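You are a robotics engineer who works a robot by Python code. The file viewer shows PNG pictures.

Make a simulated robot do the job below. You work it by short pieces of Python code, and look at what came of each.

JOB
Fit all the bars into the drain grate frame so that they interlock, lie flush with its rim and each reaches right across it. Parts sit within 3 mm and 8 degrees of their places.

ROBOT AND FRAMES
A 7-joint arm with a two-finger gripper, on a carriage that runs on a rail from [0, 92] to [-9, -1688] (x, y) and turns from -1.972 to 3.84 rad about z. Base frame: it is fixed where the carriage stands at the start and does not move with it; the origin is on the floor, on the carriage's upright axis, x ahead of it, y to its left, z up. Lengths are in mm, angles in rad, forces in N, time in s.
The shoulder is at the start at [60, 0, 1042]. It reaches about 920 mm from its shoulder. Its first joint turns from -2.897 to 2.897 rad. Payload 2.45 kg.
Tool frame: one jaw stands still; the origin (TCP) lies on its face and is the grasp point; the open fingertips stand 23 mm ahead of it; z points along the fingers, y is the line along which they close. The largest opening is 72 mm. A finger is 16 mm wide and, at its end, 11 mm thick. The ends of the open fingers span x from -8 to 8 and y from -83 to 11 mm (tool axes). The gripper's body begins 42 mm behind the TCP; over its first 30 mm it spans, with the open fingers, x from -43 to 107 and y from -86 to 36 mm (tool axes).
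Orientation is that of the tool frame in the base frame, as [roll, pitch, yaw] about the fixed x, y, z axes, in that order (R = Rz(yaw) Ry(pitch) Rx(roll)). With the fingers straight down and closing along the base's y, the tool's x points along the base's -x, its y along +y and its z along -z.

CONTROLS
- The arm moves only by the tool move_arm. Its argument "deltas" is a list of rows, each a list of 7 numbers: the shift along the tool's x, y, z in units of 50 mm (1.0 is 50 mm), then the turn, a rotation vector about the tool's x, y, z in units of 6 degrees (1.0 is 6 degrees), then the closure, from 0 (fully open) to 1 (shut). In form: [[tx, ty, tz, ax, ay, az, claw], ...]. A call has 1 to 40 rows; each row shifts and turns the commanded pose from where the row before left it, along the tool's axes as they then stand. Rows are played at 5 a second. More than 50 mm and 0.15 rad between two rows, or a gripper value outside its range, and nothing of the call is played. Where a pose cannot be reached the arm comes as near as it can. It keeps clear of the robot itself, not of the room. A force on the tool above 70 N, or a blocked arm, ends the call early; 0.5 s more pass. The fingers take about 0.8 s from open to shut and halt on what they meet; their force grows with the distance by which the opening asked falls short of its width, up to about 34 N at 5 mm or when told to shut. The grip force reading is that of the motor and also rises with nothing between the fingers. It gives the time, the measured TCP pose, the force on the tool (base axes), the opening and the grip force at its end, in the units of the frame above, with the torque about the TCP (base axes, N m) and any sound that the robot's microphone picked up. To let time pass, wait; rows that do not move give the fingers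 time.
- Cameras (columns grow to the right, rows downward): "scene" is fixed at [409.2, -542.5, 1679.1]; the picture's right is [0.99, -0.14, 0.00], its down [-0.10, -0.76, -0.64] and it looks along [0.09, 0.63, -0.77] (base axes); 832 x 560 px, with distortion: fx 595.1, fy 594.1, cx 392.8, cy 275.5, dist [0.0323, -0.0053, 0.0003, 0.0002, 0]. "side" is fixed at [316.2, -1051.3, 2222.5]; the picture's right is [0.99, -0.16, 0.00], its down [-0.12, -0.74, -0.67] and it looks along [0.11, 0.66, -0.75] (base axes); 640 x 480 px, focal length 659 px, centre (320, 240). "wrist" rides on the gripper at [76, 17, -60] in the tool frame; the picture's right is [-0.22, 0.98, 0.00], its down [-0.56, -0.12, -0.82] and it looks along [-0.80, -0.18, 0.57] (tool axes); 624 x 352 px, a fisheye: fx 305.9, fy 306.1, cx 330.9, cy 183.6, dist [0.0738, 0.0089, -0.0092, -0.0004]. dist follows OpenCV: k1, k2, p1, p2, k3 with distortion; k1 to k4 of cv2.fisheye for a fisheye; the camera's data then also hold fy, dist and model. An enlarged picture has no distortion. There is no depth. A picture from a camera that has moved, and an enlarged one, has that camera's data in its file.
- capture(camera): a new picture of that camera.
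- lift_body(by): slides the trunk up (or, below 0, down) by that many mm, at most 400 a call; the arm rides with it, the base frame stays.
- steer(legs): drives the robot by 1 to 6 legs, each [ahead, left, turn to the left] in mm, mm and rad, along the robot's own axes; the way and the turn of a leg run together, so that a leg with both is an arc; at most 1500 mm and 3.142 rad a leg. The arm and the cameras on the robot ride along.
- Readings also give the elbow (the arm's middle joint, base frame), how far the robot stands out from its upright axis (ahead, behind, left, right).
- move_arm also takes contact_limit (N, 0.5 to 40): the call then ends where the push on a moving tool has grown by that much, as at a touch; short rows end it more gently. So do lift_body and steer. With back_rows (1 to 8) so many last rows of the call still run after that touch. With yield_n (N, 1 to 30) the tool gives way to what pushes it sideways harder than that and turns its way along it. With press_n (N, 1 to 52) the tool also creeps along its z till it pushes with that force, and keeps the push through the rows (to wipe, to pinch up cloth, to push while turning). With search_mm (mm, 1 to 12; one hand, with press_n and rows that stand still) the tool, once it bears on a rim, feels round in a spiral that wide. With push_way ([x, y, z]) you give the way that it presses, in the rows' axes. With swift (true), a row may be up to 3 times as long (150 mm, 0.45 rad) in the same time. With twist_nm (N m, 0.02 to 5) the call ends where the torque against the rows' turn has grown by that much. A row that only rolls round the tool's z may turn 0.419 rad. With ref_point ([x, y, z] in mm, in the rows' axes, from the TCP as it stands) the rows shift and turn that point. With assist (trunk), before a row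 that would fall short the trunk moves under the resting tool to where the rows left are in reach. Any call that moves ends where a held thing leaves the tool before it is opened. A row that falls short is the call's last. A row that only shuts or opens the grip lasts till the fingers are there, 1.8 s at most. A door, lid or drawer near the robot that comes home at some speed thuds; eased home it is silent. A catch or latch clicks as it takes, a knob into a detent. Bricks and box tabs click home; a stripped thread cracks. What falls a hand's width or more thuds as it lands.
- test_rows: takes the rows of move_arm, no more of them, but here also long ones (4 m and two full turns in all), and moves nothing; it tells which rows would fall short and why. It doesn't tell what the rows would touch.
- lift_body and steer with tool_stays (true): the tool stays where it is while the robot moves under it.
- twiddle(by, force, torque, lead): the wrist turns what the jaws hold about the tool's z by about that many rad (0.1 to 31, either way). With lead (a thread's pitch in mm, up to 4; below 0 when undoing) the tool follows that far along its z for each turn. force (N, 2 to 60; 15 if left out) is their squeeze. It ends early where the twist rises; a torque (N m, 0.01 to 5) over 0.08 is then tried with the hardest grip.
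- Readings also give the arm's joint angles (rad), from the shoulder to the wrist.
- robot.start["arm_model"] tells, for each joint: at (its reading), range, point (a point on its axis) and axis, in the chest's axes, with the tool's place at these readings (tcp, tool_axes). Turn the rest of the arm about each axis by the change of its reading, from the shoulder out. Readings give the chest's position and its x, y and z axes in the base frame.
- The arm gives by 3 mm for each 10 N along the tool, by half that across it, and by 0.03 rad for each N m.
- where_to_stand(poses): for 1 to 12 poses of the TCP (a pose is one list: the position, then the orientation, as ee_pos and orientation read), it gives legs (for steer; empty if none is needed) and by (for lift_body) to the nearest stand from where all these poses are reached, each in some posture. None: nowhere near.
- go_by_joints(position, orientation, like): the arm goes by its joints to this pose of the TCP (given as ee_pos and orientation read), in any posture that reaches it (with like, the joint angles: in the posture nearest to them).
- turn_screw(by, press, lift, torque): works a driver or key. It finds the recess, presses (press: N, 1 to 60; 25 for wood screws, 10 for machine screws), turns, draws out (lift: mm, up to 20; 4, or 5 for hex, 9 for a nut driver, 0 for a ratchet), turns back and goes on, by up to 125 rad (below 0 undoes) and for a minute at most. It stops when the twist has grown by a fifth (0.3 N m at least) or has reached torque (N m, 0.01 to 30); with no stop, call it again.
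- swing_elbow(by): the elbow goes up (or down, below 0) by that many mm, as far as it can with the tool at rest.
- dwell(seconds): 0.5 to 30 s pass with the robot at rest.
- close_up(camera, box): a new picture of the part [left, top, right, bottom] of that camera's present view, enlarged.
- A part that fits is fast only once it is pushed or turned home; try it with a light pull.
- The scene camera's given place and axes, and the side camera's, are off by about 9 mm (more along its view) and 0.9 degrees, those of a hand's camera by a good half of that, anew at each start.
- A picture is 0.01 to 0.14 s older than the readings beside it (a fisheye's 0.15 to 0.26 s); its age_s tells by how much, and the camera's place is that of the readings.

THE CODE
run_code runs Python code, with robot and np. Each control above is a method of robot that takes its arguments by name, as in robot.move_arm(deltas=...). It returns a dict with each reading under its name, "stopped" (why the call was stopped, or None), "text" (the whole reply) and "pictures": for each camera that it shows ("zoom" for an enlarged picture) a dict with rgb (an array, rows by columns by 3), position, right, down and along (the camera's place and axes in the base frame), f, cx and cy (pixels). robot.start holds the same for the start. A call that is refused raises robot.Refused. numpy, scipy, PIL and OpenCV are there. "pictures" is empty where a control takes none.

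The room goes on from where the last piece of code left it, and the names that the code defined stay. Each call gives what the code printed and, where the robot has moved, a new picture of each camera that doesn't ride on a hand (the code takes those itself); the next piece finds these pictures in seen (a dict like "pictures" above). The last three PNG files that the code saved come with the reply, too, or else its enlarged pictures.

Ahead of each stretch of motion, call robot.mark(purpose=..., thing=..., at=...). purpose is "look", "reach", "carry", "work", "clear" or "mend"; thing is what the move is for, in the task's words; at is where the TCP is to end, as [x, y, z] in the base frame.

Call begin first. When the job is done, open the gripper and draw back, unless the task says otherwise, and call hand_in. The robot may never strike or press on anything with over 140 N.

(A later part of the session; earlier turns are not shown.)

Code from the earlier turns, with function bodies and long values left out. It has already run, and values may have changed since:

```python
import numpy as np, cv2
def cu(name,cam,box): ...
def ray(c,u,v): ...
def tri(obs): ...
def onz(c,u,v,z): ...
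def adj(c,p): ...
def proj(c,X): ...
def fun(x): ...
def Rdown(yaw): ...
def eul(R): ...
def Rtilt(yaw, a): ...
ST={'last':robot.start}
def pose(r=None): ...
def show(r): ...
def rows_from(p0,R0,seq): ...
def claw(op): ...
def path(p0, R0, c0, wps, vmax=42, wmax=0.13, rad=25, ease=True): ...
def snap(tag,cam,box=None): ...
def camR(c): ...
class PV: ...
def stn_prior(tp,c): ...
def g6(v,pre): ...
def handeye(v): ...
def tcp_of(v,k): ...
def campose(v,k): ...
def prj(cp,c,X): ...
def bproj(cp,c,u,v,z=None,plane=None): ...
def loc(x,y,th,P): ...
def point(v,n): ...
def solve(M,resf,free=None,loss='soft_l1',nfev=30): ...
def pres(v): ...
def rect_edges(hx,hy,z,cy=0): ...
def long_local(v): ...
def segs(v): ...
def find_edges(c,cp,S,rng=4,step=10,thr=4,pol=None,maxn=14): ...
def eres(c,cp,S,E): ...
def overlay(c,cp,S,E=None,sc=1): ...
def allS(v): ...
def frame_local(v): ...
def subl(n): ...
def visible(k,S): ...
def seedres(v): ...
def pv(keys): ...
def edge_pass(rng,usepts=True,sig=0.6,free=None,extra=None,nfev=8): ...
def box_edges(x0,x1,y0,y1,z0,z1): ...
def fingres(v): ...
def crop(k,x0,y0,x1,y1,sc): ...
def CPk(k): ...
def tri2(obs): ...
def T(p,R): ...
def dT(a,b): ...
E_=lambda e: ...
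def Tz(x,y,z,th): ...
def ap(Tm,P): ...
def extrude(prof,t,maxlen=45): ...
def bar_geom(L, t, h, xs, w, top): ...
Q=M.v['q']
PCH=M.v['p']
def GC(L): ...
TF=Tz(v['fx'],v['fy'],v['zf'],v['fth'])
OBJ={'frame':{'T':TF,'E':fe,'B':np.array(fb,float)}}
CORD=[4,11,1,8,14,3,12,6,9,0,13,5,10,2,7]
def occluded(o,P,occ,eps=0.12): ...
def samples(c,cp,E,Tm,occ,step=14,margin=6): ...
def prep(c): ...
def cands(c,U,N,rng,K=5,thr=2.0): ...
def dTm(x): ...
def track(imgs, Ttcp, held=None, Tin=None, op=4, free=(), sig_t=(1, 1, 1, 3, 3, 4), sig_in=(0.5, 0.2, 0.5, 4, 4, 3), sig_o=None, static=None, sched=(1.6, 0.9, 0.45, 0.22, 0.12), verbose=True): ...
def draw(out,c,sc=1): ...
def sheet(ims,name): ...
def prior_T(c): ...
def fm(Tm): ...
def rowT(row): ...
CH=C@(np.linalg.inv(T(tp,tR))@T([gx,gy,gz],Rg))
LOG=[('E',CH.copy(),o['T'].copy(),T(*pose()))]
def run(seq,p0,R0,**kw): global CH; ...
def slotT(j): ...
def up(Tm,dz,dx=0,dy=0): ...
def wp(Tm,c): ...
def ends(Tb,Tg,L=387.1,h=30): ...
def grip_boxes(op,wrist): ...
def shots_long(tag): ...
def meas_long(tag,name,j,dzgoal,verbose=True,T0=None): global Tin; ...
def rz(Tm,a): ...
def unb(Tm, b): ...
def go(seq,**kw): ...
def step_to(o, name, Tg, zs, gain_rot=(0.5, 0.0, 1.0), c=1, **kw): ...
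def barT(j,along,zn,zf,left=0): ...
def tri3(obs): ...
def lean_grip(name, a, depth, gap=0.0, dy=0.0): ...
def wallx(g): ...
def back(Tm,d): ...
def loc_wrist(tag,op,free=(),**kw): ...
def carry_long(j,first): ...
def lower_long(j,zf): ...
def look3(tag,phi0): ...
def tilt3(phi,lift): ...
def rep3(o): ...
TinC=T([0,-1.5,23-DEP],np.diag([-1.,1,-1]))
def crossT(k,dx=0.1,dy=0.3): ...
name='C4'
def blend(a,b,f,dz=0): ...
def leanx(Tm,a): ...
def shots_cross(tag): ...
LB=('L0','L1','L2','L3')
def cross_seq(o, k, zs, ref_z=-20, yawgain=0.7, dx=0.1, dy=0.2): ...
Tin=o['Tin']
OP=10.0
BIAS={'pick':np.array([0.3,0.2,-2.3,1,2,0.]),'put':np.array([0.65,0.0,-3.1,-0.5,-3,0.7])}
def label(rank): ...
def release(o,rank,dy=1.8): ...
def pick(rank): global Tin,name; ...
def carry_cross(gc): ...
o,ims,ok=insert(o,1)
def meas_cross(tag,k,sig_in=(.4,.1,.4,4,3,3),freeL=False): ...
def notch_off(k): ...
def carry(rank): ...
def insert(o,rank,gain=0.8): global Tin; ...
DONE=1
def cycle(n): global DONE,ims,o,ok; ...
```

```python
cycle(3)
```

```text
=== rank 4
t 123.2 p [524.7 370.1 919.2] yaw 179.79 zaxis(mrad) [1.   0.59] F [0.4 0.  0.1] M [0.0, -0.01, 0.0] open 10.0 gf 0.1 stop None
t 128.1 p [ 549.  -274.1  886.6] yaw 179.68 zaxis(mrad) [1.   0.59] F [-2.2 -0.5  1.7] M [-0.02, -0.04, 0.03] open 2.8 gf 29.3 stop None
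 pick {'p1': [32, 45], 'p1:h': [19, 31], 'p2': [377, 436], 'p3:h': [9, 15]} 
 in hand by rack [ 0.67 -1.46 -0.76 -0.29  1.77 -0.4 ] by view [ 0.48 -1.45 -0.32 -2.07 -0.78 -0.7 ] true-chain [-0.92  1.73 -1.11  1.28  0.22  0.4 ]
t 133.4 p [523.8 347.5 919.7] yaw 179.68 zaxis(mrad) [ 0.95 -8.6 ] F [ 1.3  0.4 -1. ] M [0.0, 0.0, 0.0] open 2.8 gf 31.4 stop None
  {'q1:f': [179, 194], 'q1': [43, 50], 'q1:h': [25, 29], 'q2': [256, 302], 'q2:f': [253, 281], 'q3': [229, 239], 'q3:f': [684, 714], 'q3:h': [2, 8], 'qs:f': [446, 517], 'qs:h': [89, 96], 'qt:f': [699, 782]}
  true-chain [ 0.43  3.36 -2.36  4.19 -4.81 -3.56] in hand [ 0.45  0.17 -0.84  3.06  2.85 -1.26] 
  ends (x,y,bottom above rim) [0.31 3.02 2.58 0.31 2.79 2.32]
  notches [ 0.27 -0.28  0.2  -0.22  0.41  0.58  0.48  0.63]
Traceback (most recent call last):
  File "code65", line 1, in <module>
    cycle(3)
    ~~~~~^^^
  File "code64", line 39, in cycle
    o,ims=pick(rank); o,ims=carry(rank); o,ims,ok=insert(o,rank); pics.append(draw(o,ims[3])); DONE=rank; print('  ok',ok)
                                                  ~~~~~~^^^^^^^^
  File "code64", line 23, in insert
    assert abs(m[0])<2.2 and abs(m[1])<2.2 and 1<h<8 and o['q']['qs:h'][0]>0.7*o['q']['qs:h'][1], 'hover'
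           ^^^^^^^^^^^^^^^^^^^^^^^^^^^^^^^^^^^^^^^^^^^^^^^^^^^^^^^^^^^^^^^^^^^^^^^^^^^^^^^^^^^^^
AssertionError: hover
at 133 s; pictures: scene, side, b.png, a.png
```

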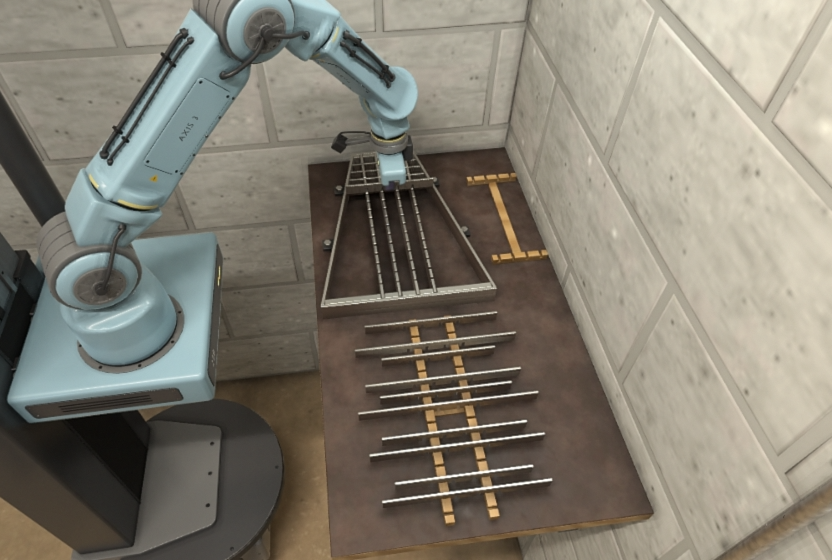

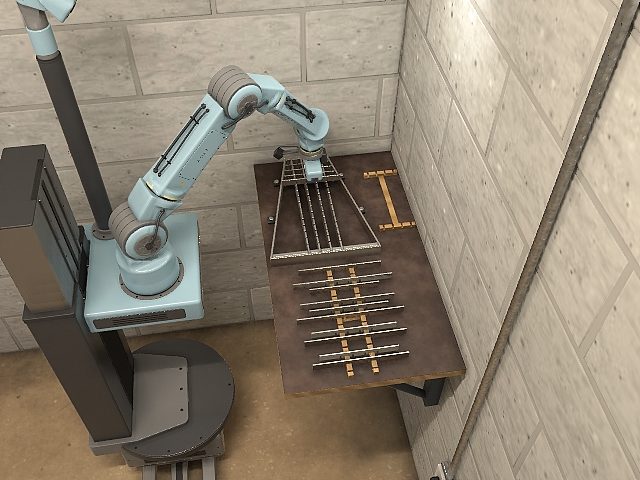

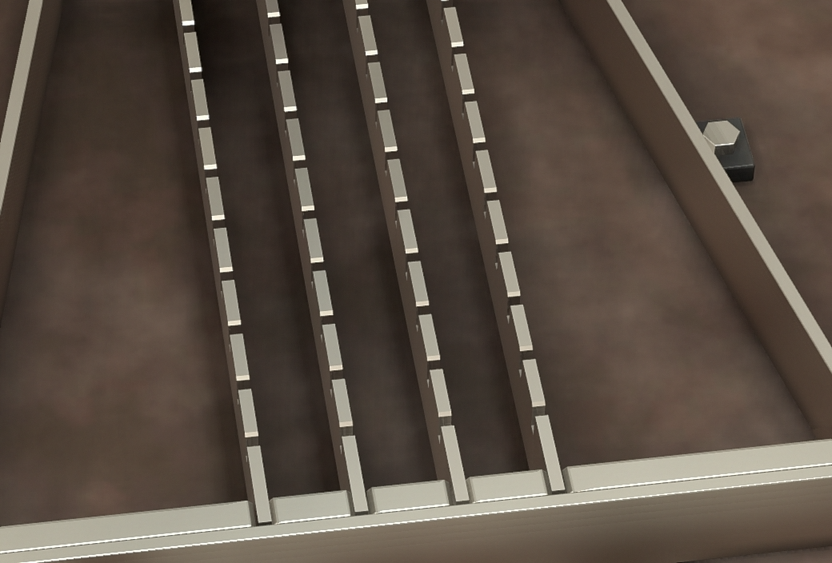

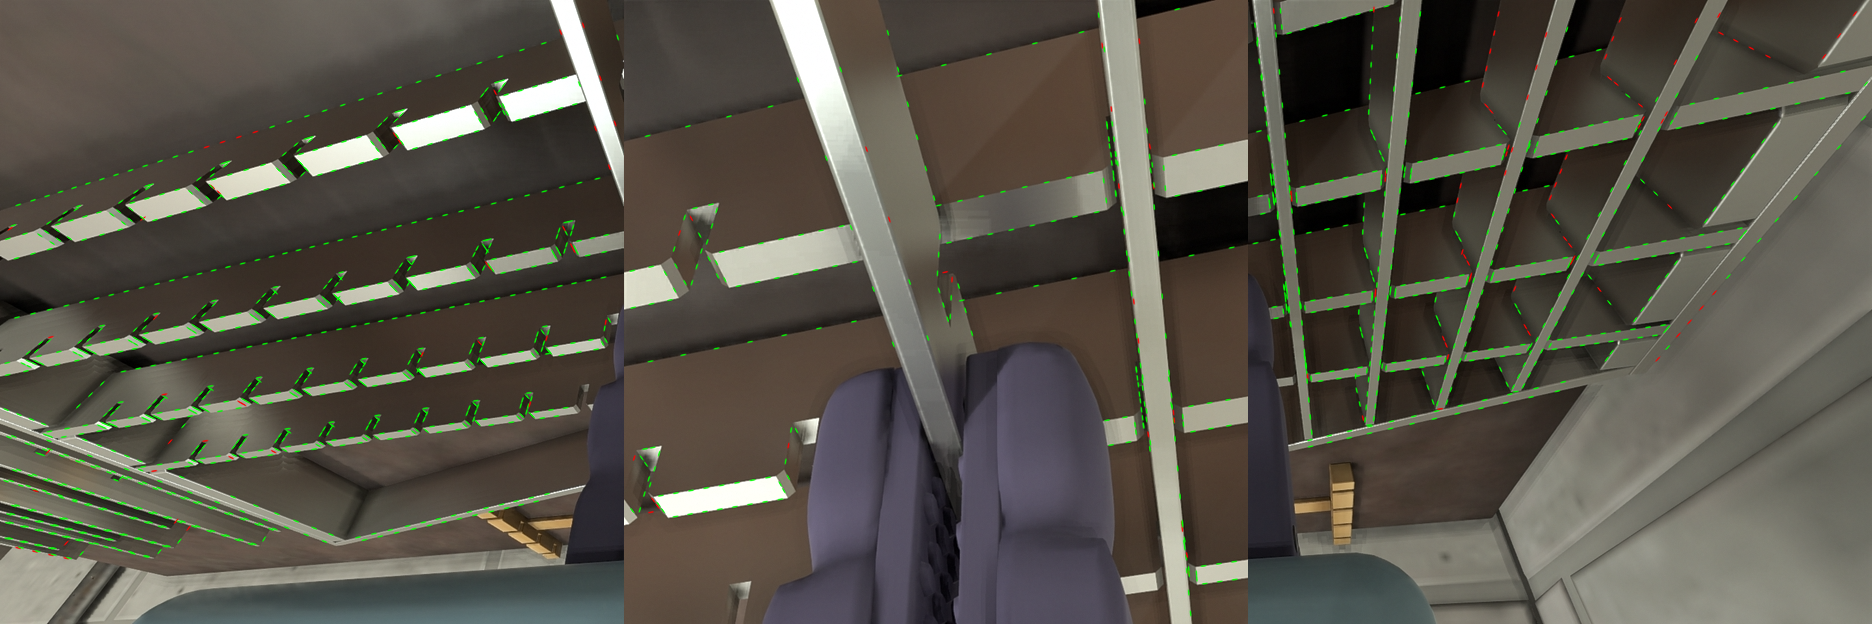

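```python
def refine(o,rank):
    global Tin
    k=14-rank; Tin=o['Tin']; L=OBJ[name]['L']; m=ends(o['P'][name],crossT(k,0,0.4),L,20).mean(0)
    z=20+max(1.8,min(m[2]-0.5,2.5))
    r=run(cross_seq(o,k,[z]*4,dx=0.1*m[0],dy=0.4+0.1*m[1]),o['T'][:3,3],o['T'][:3,:3])
    return meas_cross('q',k,freeL=True)
o,ims=refine(o,4)
m=ends(o['P'][name],crossT(10,0,0.4),OBJ[name]['L'],20).mean(0)
if np.abs(m[:2]).max()<1.5:
    o,ims,ok=insert(o,4); DONE=4; print(ok)
sheet([draw(o,ims[3]),draw(o,ims[0])],'b.png')
```

```text
t 134.3 p [522.9 344.8 919.4] yaw 179.68 zaxis(mrad) [ 0.95 -8.6 ] F [ 0.1  1.  -0.4] M [-0.01, -0.01, 0.04] open 2.8 gf 31.2 stop None
  {'q1:f': [185, 202], 'q1': [61, 70], 'q1:h': [20, 29], 'q2': [260, 318], 'q2:f': [255, 291], 'q3': [235, 246], 'q3:f': [684, 716], 'q3:h': [5, 8], 'qs:f': [446, 519], 'qs:h': [93, 98], 'qt:f': [698, 782]}
  true-chain [ 0.53  3.68 -2.14 -4.32 -3.69 -4.49] in hand [ 0.55  0.16 -0.78  5.37  2.44  0.37] 
  ends (x,y,bottom above rim) [0.12 0.44 2.44 0.12 0.49 2.06]
  notches [ 0.28 -0.28  0.21 -0.22  0.42  0.59  0.48  0.64]
t 136.2 p [523.6 344.4 907.7] yaw 179.68 zaxis(mrad) [ 0.95 -8.6 ] F [ 0.  -0.9  0. ] M [0.02, 0.0, 0.0] open 2.8 gf 31.3 stop stopped in row 7: the force on the tool changed by as much as was asked; the commanded pose now lies on the row's line, as far along as the tool got
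  {'r1': [191, 207], 'r1:h': [20, 30], 'r2': [529, 600], 'r3': [888, 933], 'r3:h': [3, 7], 'rs:h': [80, 83]}
  true-chain [ 0.37  1.71  8.83 -4.36 -3.98 -4.08] in hand [ 0.6   0.13 -0.8   5.63  0.05 -0.2 ] 
  ends (x,y,bottom above rim) [ -0.18  -1.68 -10.1   -0.18  -1.69 -10.01]
False
at 136 s; pictures: scene, side, b.png
```

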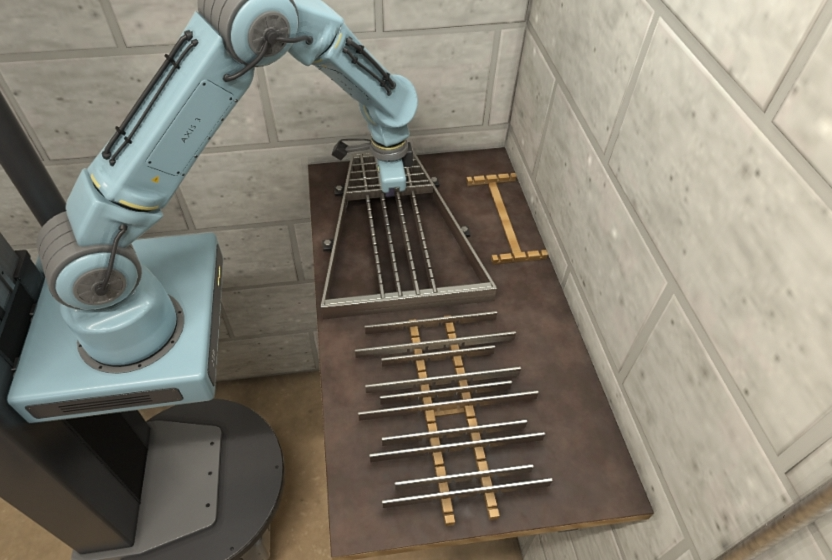

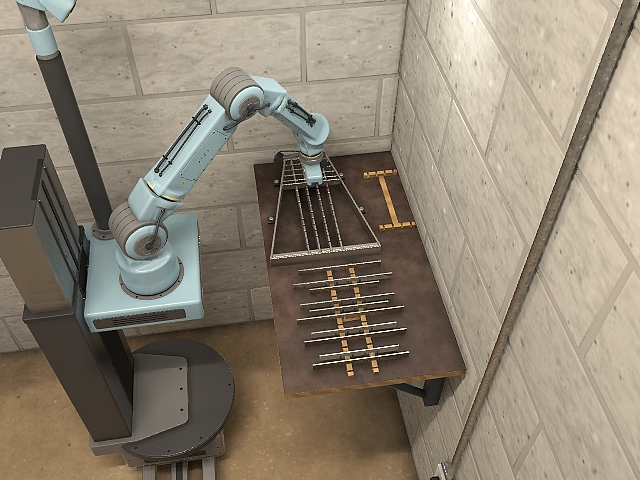

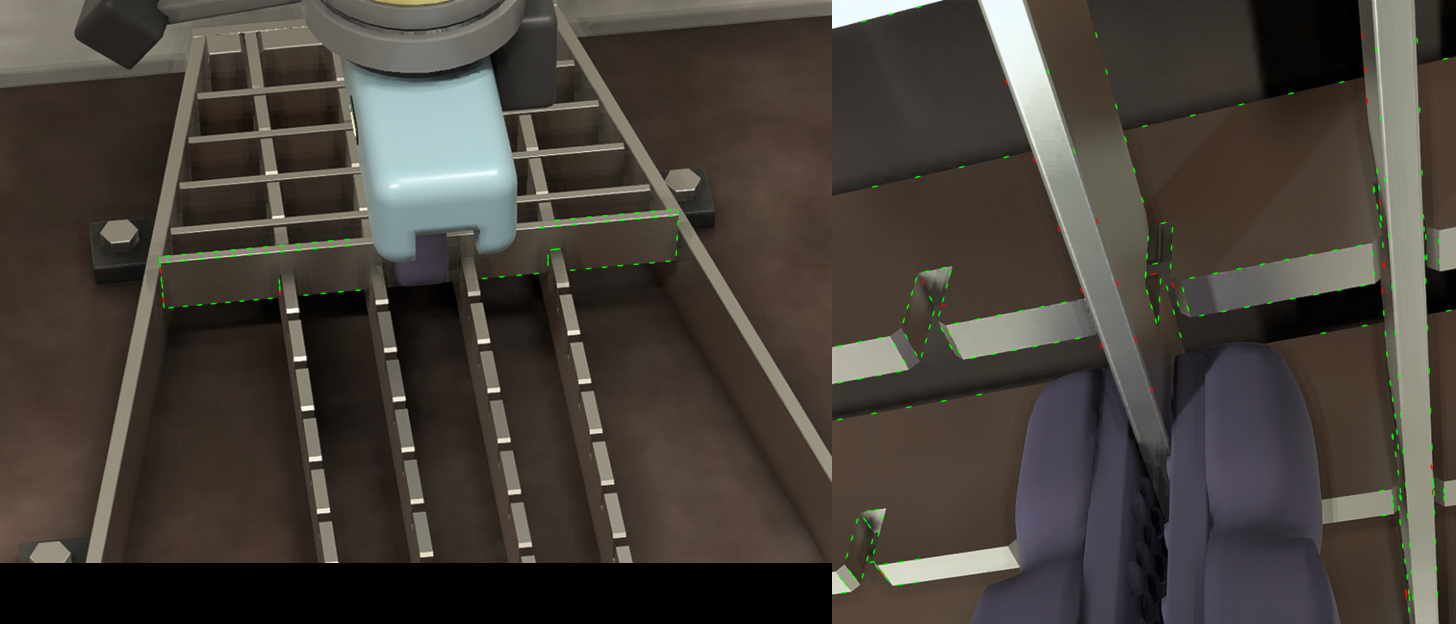

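```python
def resync(o,bz=-1.8):
    CH[2,3]=o['T'][2,3]-bz
def slide_in(o,rank):
    global Tin
    k=14-rank; Tin=o['Tin']; L=OBJ[name]['L']; m=ends(o['P'][name],crossT(k,0,0.4),L,20).mean(0); z0=20+m[2]
    seq=cross_seq(o,k,[z0-0.3],ref_z=-10,dx=m[0],dy=0.4+0.55*m[1],yawgain=0)+cross_seq(o,k,[z0-0.8,z0-1.5,z0-3.5,3,0.3,-1,-1,-1,-1],ref_z=-10,dx=0.5*m[0],dy=0.4+0.15*m[1],yawgain=0)
    r=run(seq,o['T'][:3,3],o['T'][:3,:3],contact_limit=9)
    o,ims=meas_cross('r',k,sig_in=(.4,.1,.4,4,6,3))
    e=ends(o['P'][name],crossT(k),L,20); ok=r['stopped'] is None and np.abs(e[:,2]+20).max()<1.2 and np.abs(e[:,:2]).max()<1.6 and o['q']['rs:h'][0]>0.7*o['q']['rs:h'][1]
    return o,ims,ok
resync(o,-2.1)
robot.mark(purpose='mend',thing=label(4),at=list((crossT(10)@np.linalg.inv(Tin))[:3,3]))
o,ims,ok=slide_in(o,4); print(ok)
sheet([draw(o,ims[3]),draw(o,ims[0])],'b.png')
for t_,ch,tr_,rd in LOG[-18:]: print(t_,'true-chain',dT(tr_,ch),'read-true',dT(rd,tr_))
```

```text
t 138.3 p [522.6 345.3 897.1] yaw 179.68 zaxis(mrad) [ 0.95 -8.6 ] F [-0.8 -0.4  3.5] M [0.0, 0.03, -0.01] open 2.8 gf 31.2 stop None
  {'r1': [147, 202], 'r1:h': [9, 18], 'r2': [480, 614], 'r3': [829, 918], 'r3:h': [3, 7], 'rs:h': [71, 75]}
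  true-chain [ 0.69  2.29 -1.17 -3.94 -3.62 -4.28] in hand [ 0.64  0.1  -0.74  5.72 -2.26 -2.11] 
  ends (x,y,bottom above rim) [  0.21   0.6  -20.22   0.21   0.23 -19.79]
True
d true-chain [ 1.11 -0.97 -0.78 -3.32 -2.16 -1.32] read-true [0.58 0.78 1.09 1.04 3.2  0.57]
e true-chain [-0.04  0.33 -3.01  4.77  5.03  2.93] read-true [ 0.62  0.31 -1.14  1.83 -3.04 -1.33]
h true-chain [ 0.26 -0.27 -2.89 -0.05 -4.51  0.58] read-true [-0.24  1.    1.56  0.43 -0.49  1.66]
i true-chain [ 0.66  0.34 -1.75 -0.62 -1.96  1.7 ] read-true [-0.94  0.58  0.39  1.01 -3.04  1.25]
p1 true-chain [-0.61  0.78 -1.87  1.55  1.69 -4.59] read-true [-0.23 -1.25  0.62  3.03 -1.73  3.2 ]
q true-chain [ 0.23 -0.36 -1.18  1.3  -2.75 -5.48] read-true [ 0.4   0.1   0.23  1.76 -2.28  2.06]
r true-chain [ 0.24 -0.01 -0.1   1.18 -2.62 -1.9 ] read-true [-0.17  0.3   0.83  0.9  -2.4   1.82]
p2 true-chain [-1.13  0.23 -1.35  2.38 -1.3  -4.65] read-true [1.32 1.6  0.97 0.2  1.29 4.26]
q true-chain [ 0.15  1.23 -0.99  1.25 -1.61 -2.72] read-true [0.48 1.09 0.64 0.4  2.7  1.83]
r true-chain [ 0.06  0.77  0.    1.38 -5.98 -4.44] read-true [ 0.2  -1.33  0.28 -0.76  0.08  0.93]
p3 true-chain [ 0.13  0.4  -1.95 -0.81 -0.88 -0.24] read-true [0.61 0.8  1.29 2.39 0.88 0.85]
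q true-chain [-0.66  0.85 -1.2   2.7  -5.08 -2.97] read-true [-0.79 -0.48  1.35  2.52  1.67  0.71]
r true-chain [-0.2   1.16 -0.24  2.99 -4.33 -3.79] read-true [-0.28  0.26  0.4   2.23  0.92  2.11]
p4 true-chain [-0.92  1.73 -1.11  1.28  0.22  0.4 ] read-true [ 0.27 -1.52  0.39  0.3   0.77  0.21]
q true-chain [ 0.43  3.36 -2.36  4.19 -4.81 -3.56] read-true [ 0.32 -0.03  0.99 -9.32  0.39  0.96]
q true-chain [ 0.53  3.68 -2.14 -4.32 -3.69 -4.49] read-true [-0.3  -0.53  0.96 -0.83 -0.75  0.97]
r true-chain [ 0.37  1.71  8.83 -4.36 -3.98 -4.08] read-true [ 0.81  1.19  1.54 -0.78 -0.46  0.76]
r true-chain [ 0.69  2.29 -1.17 -3.94 -3.62 -4.28] read-true [-0.51 -0.02  0.95 -1.2  -0.81  0.95]
at 138 s; pictures: scene, side, b.png
```

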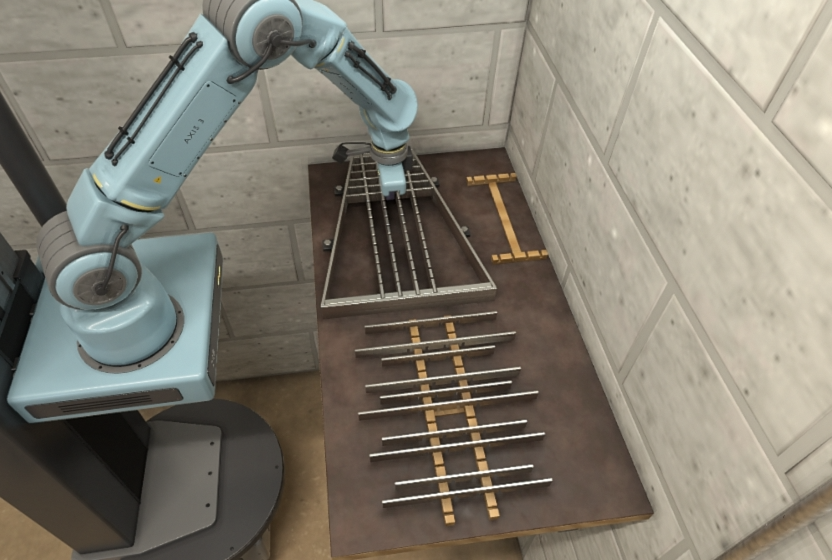

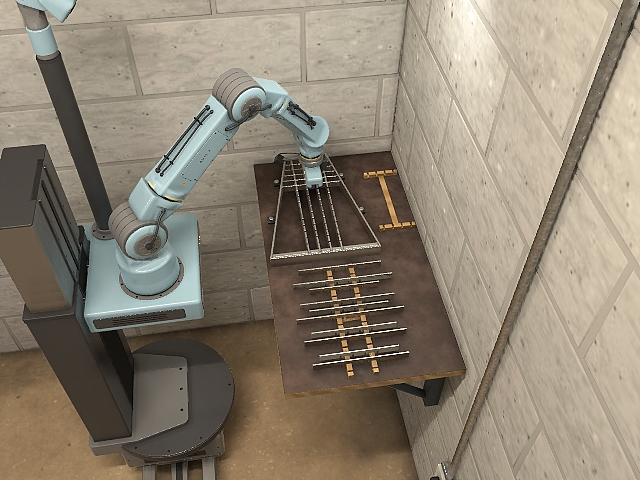

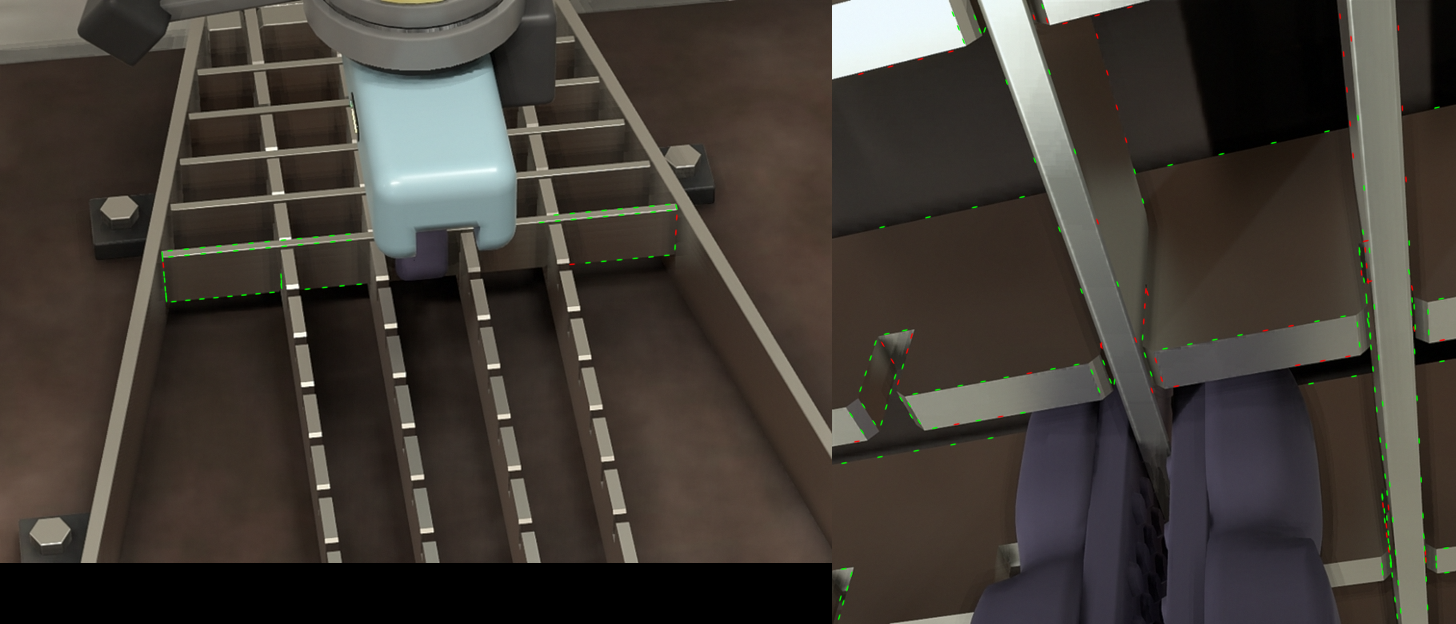

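```python
def lastb(pre): 
    l=[x for x in LOG if x[0].startswith(pre)][-1]; return dT(l[2],l[1])
def carry(rank):
    k=14-rank; goal=crossT(k,0.0,0.45)@np.linalg.inv(Tin)
    b=BIAS['put'].copy(); b[1]=(lastb('r')[1]+lastb('p')[1])/2+0.2; b[0]=0.5*b[0]+0.5*lastb('r')[0]; b[2]=(b[2]+lastb('p')[2])/2-0.2; b[3]=1.5
    gc=unb(up(goal,23.8),b)
    robot.mark(purpose='carry',thing=label(rank),at=list(goal[:3,3]))
    r=go(carry_cross(gc)); assert r['stopped'] is None and r['opening']>2.3, 'carry'
    return meas_cross('q',k,freeL=True)
def seated(o,r,k):
    e=ends(o['P'][name],crossT(k),OBJ[name]['L'],20)
    return r['stopped'] is None and np.abs(e[:,2]+20).max()<1.2 and np.abs(e[:,:2]).max()<1.6 and o['q']['rs:h'][0]>0.7*o['q']['rs:h'][1], e
def insert(o,rank):
    global Tin
    k=14-rank; Tin=o['Tin']; L=OBJ[name]['L']; no=notch_off(k); dx0,dy0=np.clip((no.max(0)+no.min(0))/2,[-.25,-.2],[.25,.5]); print('  notches',no.T.ravel())
    e=ends(o['P'][name],crossT(k,dx0,dy0),L,20); m=e.mean(0); h=m[2]
    assert abs(m[0])<2.2 and abs(m[1])<3.2 and 1<h<8 and o['q']['qs:h'][0]>0.7*o['q']['qs:h'][1], 'hover'
    b_=dT(o['T'],CH); BIAS['put']+=np.array([.5,.5,.5,.4,.4,.4])*(b_-BIAS['put'])
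    ex_=np.clip(0.3*(b_[0]-lastb('r')[0]),-.4,.4); ey_=np.clip(0.45*(b_[1]-(lastb('r')[1]+lastb('p')[1])/2-0.2),-.9,.9)
    zs=[20+max(1.2,h-2.0),20.3,18,15,12,9.5,7,3,0.3,-1.0,-1.0,-1.0,-1.0]
    if h<2.5: zs=zs[1:]; zs[0]=20+h-0.5
    r=run(cross_seq(o,k,zs,ref_z=-15,dx=dx0+ex_,dy=dy0+ey_),o['T'][:3,3],o['T'][:3,:3],contact_limit=7)
    if r['stopped'] is not None:
        ST['last']=robot.dwell(seconds=0.5)
    o,ims=meas_cross('r',k,sig_in=(.4,.1,.4,4,6,3))
    ok,e=seated(o,r,k)
    if r['stopped'] is not None:
        resync(o,b_[2]); LOG[-1]=('r',CH.copy(),*LOG[-1][2:])
        if np.abs(e[:,2]+20).max()<0.8: ok=seated(o,{'stopped':None},k)[0]
    return o,ims,ok
_pick=pick
def pick(rank):
    BIAS['pick'][1]=(lastb('r')[1]+lastb('p')[1])/2
    return _pick(rank)
cycle(2)
```

```text
=== rank 5
t 139.8 p [522.5 346.5 920.2] yaw 179.68 zaxis(mrad) [ 0.95 -8.6 ] F [ 0.7  0.1 -0.7] M [-0.01, 0.03, 0.01] open 10.0 gf 0.2 stop None
t 143.5 p [551.5 -31.5 885.7] yaw 179.68 zaxis(mrad) [2.01 1.58] F [-0.3  0.5  0.1] M [0.01, 0.0, -0.02] open 2.8 gf 28.6 stop None
 pick {'p1': [62, 76], 'p1:h': [25, 35], 'p2': [178, 209], 'p3': [483, 554], 'p3:h': [13, 14]} 
 in hand by rack [ 0.31 -0.51 -0.07 -1.92  0.5   0.91] by view [ 0.24 -0.51  0.08 -3.32 -1.7  -1.34] true-chain [-0.83  2.4  -1.49  2.92  1.48 -0.91]
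t 147.4 p [523.2 320.8 919.1] yaw 179.62 zaxis(mrad) [ 1.96 -6.61] F [-0.2 -1.  -0.5] M [0.02, 0.0, 0.03] open 2.8 gf 31.3 stop None
  {'q1:f': [183, 203], 'q1': [28, 61], 'q1:h': [27, 32], 'q2': [294, 362], 'q2:f': [293, 329], 'q3': [252, 270], 'q3:f': [652, 683], 'q3:h': [2, 9], 'qs:f': [438, 506], 'qs:h': [97, 102], 'qt:f': [700, 781]}
  true-chain [ 0.51  1.58 -2.21 -4.62 -3.08 -4.78] in hand [ 0.32  0.13 -0.01  3.94 -0.55 -1.64] 
  ends (x,y,bottom above rim) [-0.02 -0.74  3.47 -0.02 -1.13  3.49]
  notches [ 0.28 -0.12  0.26 -0.16  0.63  0.71  0.65  0.69]
t 150.2 p [522.8 322.9 895.1] yaw 179.62 zaxis(mrad) [ 1.97 -4.61] F [0.3 1.6 4.1] M [0.04, 0.0, -0.02] open 2.8 gf 31.0 stop None
  {'r1': [131, 186], 'r1:h': [21, 25], 'r2': [532, 668], 'r3': [827, 889], 'r3:h': [5, 9], 'rs:h': [78, 83]}
  true-chain [ 0.6   1.66 -1.32 -2.22 -5.07 -6.2 ] in hand [ 0.31  0.12 -0.06  2.88 -1.17 -2.38] 
  ends (x,y,bottom above rim) [ -0.01   0.23 -20.4   -0.01  -0.28 -19.91]
  ok True
=== rank 6
t 152.3 p [524.1 323.6 919.5] yaw 179.68 zaxis(mrad) [ 0.96 -7.6 ] F [-0.5  0.3  0.4] M [-0.01, 0.03, -0.01] open 10.2 gf 0.1 stop None
t 156.7 p [ 551.8 -230.4  886.7] yaw 179.74 zaxis(mrad) [0.01 2.59] F [0.9 0.7 0.7] M [0.01, 0.02, 0.0] open 2.7 gf 30.9 stop None
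 pick {'p1': [19, 35], 'p1:h': [24, 35], 'p2': [358, 396], 'p3': [42, 57], 'p3:h': [8, 13]} 
 in hand by rack [-1.02  0.15 -0.22 -0.94  0.88 -0.45] by view [-0.97  0.   -0.25 -0.59 -1.55 -0.54] true-chain [ 0.37  1.76 -1.31  1.93  1.12  0.45]
t 161.5 p [526.1 299.6 919.7] yaw 179.79 zaxis(mrad) [-0.03 -9.59] F [-0.3  0.2 -0.5] M [0.0, -0.01, 0.02] open 2.7 gf 31.6 stop None
  {'q1:f': [181, 213], 'q1': [49, 58], 'q1:h': [28, 32], 'q2': [295, 383], 'q2:f': [315, 356], 'q3': [284, 298], 'q3:f': [610, 648], 'q3:h': [5, 12], 'qs:f': [424, 482], 'qs:h': [104, 108], 'qt:f': [691, 773], 'qt:h': [25, 26]}
  true-chain [ 0.66  1.61 -2.2   3.49 -5.1  -4.51] in hand [-1.1   0.19 -0.1   2.07  0.83 -1.02] 
  ends (x,y,bottom above rim) [ 0.05  0.07  3.48  0.05 -0.05  3.65]
  notches [ 0.28 -0.15  0.26 -0.17  0.58  0.67  0.62  0.66]
t 164.2 p [524.4 298.7 896.3] yaw 179.79 zaxis(mrad) [ 1.97 -9.6 ] F [0.2 0.8 1.9] M [0.02, -0.01, -0.05] open 2.7 gf 31.0 stop None
  {'r1': [156, 190], 'r1:h': [23, 26], 'r2': [580, 698], 'r3': [826, 888], 'r3:h': [6, 11], 'rs:h': [87, 94]}
  true-chain [ 0.82  1.92 -1.09 -3.94 -5.35 -5.01] in hand [-1.05  0.15 -0.31  2.14  0.09 -1.69] 
  ends (x,y,bottom above rim) [  0.08   0.16 -20.28   0.08  -0.11 -19.91]
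  ok True
at 164 s; pictures: scene, side, b.png, a.png
```

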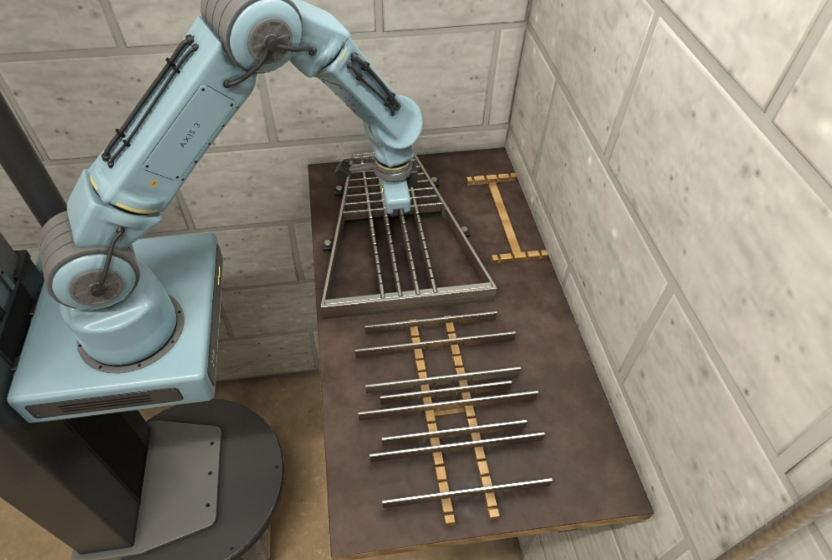

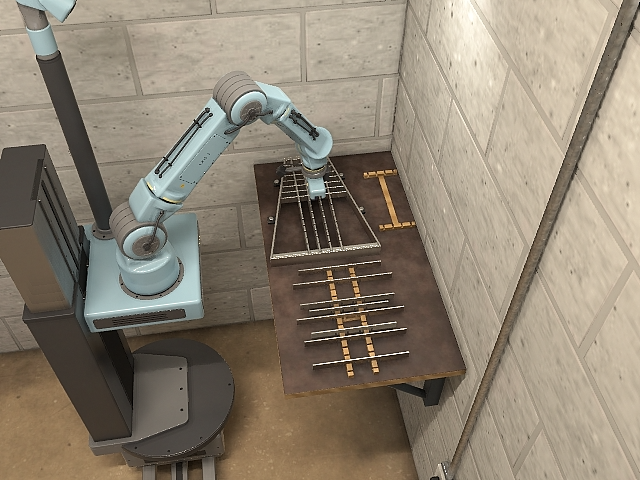

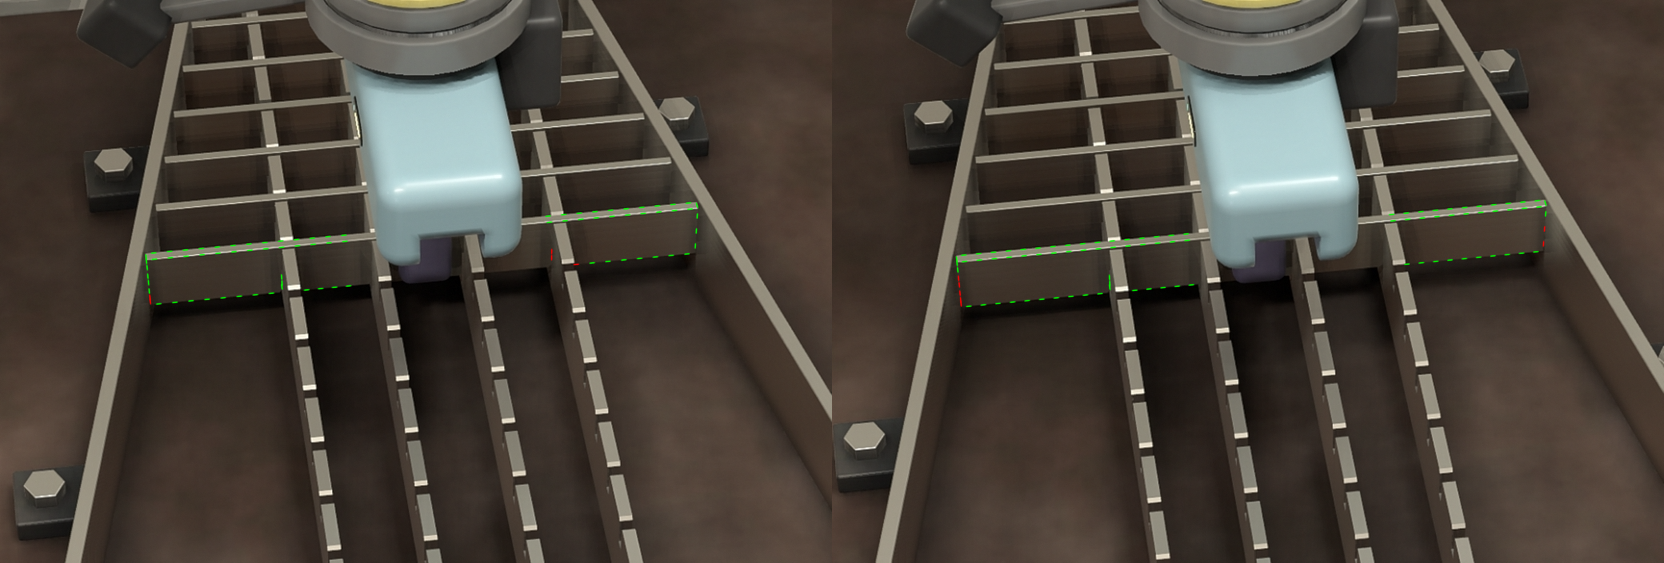

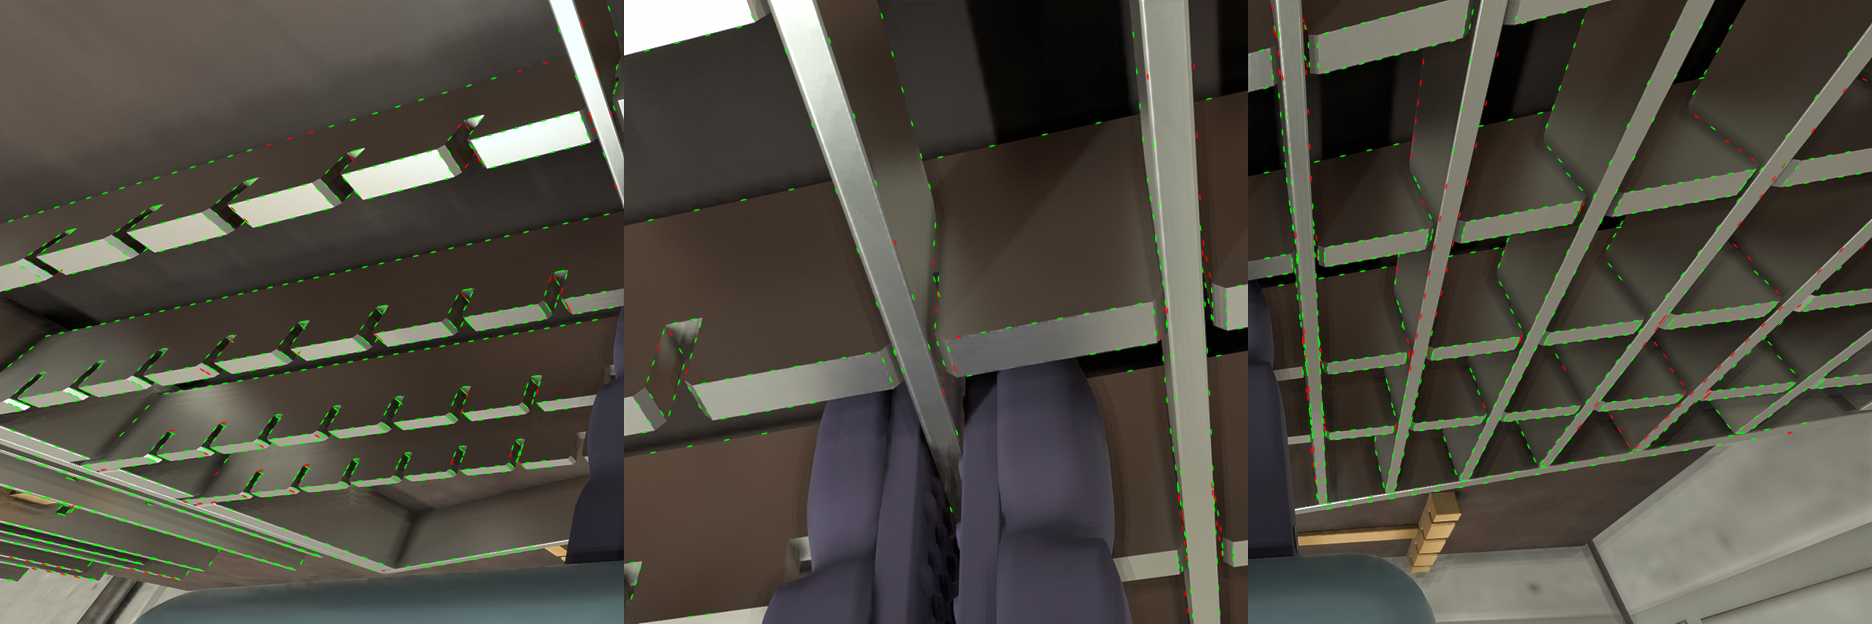

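```python
cycle(3)
```

```text
=== rank 7
t 165.7 p [525.2 299.1 921.3] yaw 179.79 zaxis(mrad) [ 1.97 -9.6 ] F [ 0.5 -0.9 -0.1] M [0.0, 0.02, 0.01] open 10.2 gf 0.1 stop None
t 169.6 p [552.3 -97.6 885.7] yaw 179.85 zaxis(mrad) [2.01 3.59] F [0.4 2.2 0.2] M [0.04, -0.03, -0.04] open 2.9 gf 30.2 stop None
 pick {'p1': [88, 103], 'p1:h': [32, 37], 'p2': [243, 281], 'p3': [279, 344], 'p3:h': [6, 11]} 
 in hand by rack [-1.05  0.36 -0.22 -2.15  1.44 -0.95] by view [-1.02 -0.33 -0.18 25.44 -0.45 -0.08] true-chain [ 0.79  1.35 -1.22  3.14  0.55  0.95]
t 173.5 p [524.5 274.9 917.7] yaw 179.79 zaxis(mrad) [-0.03 -7.59] F [-0.6  0.8 -0.2] M [0.03, -0.01, -0.01] open 2.9 gf 31.2 stop None
  {'q1:f': [184, 211], 'q1': [45, 62], 'q1:h': [26, 31], 'q2': [332, 412], 'q2:f': [303, 344], 'q3': [299, 330], 'q3:f': [561, 597], 'q3:h': [4, 10], 'qs:f': [433, 483], 'qs:h': [103, 108], 'qt:f': [626, 696], 'qt:h': [77, 83]}
  true-chain [ 0.84  0.6  -2.89 -4.09 -4.47 -4.9 ] in hand [-1.06  0.11 -0.36  4.06 -0.14 -1.03] 
  ends (x,y,bottom above rim) [ 0.09 -1.13  2.58  0.09 -1.29  2.69]
  notches [ 0.31 -0.12  0.29 -0.15  0.63  0.71  0.67  0.71]
t 176.3 p [524.6 276.4 897.2] yaw 179.68 zaxis(mrad) [-0.03 -4.59] F [-0.6 -0.9  0. ] M [-0.04, 0.01, -0.04] open 2.9 gf 31.6 stop None
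  {'r1': [153, 200], 'r1:h': [19, 23], 'r2': [610, 722], 'r3': [799, 856], 'r3:h': [2, 9], 'rs:h': [88, 94]}
  true-chain [ 1.15  1.5  -1.53 -3.53 -4.51 -5.92] in hand [-1.17  0.11 -0.25  4.52 -0.21 -1.17] 
  ends (x,y,bottom above rim) [  0.07   0.8  -19.6    0.07   0.51 -19.46]
  ok True
=== rank 8
t 178.0 p [524.4 276.2 921.7] yaw 179.74 zaxis(mrad) [-0.03 -6.59] F [-0.1  0.  -0.2] M [0.02, 0.0, 0.0] open 10.0 gf 0.0 stop None
t 182.1 p [ 551.4 -163.5  886.2] yaw 179.68 zaxis(mrad) [0.01 2.59] F [0.5 1.4 2.3] M [0.0, -0.05, -0.01] open 2.9 gf 31.2 stop None
 pick {'p1': [23, 34], 'p1:h': [26, 32], 'p2': [242, 289], 'p3': [150, 173], 'p3:h': [6, 10]} 
 in hand by rack [-0.05  0.38 -0.39 -3.82  0.77 -0.06] by view [-0.   -0.08 -0.53  1.89 -1.05 -0.11] true-chain [ 0.21  0.9  -0.96  4.82  1.21  0.06]
t 186.2 p [523.6 252.3 921.2] yaw 179.68 zaxis(mrad) [-7.03 -5.55] F [ 0.  -0.6 -0.8] M [-0.01, -0.02, -0.01] open 2.9 gf 31.5 stop None
  {'q1:f': [179, 195], 'q1': [33, 68], 'q1:h': [20, 29], 'q2': [360, 435], 'q2:f': [301, 338], 'q3': [319, 354], 'q3:f': [489, 533], 'q3:h': [5, 9], 'qs:f': [424, 463], 'qs:h': [101, 114], 'qt:f': [570, 629], 'qt:h': [105, 114]}
  true-chain [ 1.6   0.5  -1.84 -3.58  3.27 -6.82] in hand [-0.23  0.13 -0.52  3.75 -0.17  0.14] 
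  ends (x,y,bottom above rim) [ 0.18 -0.72  4.55  0.18 -0.98  2.99]
  notches [ 0.32 -0.12  0.31 -0.15  0.73  0.79  0.73  0.76]
t 189.0 p [523.1 252.4 895.5] yaw 179.74 zaxis(mrad) [-4.03 -5.57] F [-0.6  0.1  3.1] M [0.05, -0.11, -0.01] open 2.9 gf 31.3 stop None
  {'r1': [119, 181], 'r1:h': [17, 22], 'r2': [616, 733], 'r3': [731, 807], 'r3:h': [4, 9], 'rs:h': [97, 100]}
  true-chain [ 1.32  0.65 -0.93 -3.33 -1.91 -6.97] in hand [-0.14  0.11 -0.54  5.03 -0.34  0.39] 
  ends (x,y,bottom above rim) [  0.13   0.06 -19.91   0.13   0.01 -20.32]
  ok True
=== rank 9
t 190.4 p [524.1 254.1 920.2] yaw 179.74 zaxis(mrad) [-3.03 -5.58] F [-0.2 -0.5 -0.3] M [0.01, 0.0, 0.02] open 9.8 gf 0.1 stop None
t 193.3 p [552.3  34.6 886.8] yaw 179.79 zaxis(mrad) [ 3.99 -3.61] F [0.  0.6 3.6] M [0.04, 0.01, 0.01] open 2.7 gf 31.4 stop None
 pick {'p1': [15, 20], 'p1:h': [23, 32], 'p2': [203, 220], 'p3': [387, 454], 'p3:h': [9, 10]} 
 in hand by rack [-0.26 -0.03 -0.17  5.42  4.1  -1.34] by view [-0.28 -0.05 -0.18 -0.78 -1.4  -1.92] true-chain [ 0.4   0.77 -1.04 -4.45 -2.06  1.34]
t 196.4 p [524.5 229.7 920.2] yaw 179.74 zaxis(mrad) [-2.02 -4.58] F [-0.2 -0.4 -1.3] M [-0.02, -0.01, 0.0] open 2.7 gf 31.8 stop None
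  {'q1:f': [195, 217], 'q1': [50, 57], 'q1:h': [23, 29], 'q2': [353, 444], 'q2:f': [319, 364], 'q3': [314, 353], 'q3:f': [434, 469], 'q3:h': [6, 8], 'qs:f': [412, 454], 'qs:h': [109, 118], 'qt:f': [504, 549], 'qt:h': [102, 111]}
  true-chain [ 1.93  0.7  -1.29 -2.86  0.82 -5.51] in hand [-0.4   0.09 -0.38  2.92  2.65 -1.65] 
  ends (x,y,bottom above rim) [ 0.35 -0.09  4.62  0.34 -0.27  3.58]
  notches [ 0.3  -0.07  0.3  -0.1   0.67  0.71  0.67  0.71]
t 199.2 p [523.9 230.7 895.8] yaw 179.74 zaxis(mrad) [ 2.97 -5.61] F [-0.6  0.1  2.9] M [0.01, -0.14, 0.03] open 2.7 gf 31.0 stop None
  {'r1': [163, 185], 'r1:h': [18, 23], 'r2': [634, 757], 'r3': [716, 776], 'r3:h': [1, 7], 'rs:h': [99, 103]}
  true-chain [ 1.63  0.49 -0.49 -2.95 -3.94 -6.12] in hand [-0.42  0.09 -0.22  3.94  2.91 -1.61] 
  ends (x,y,bottom above rim) [  0.01   0.06 -20.02   0.01  -0.12 -20.06]
  ok True
at 199 s; pictures: scene, side, b.png, a.png
```

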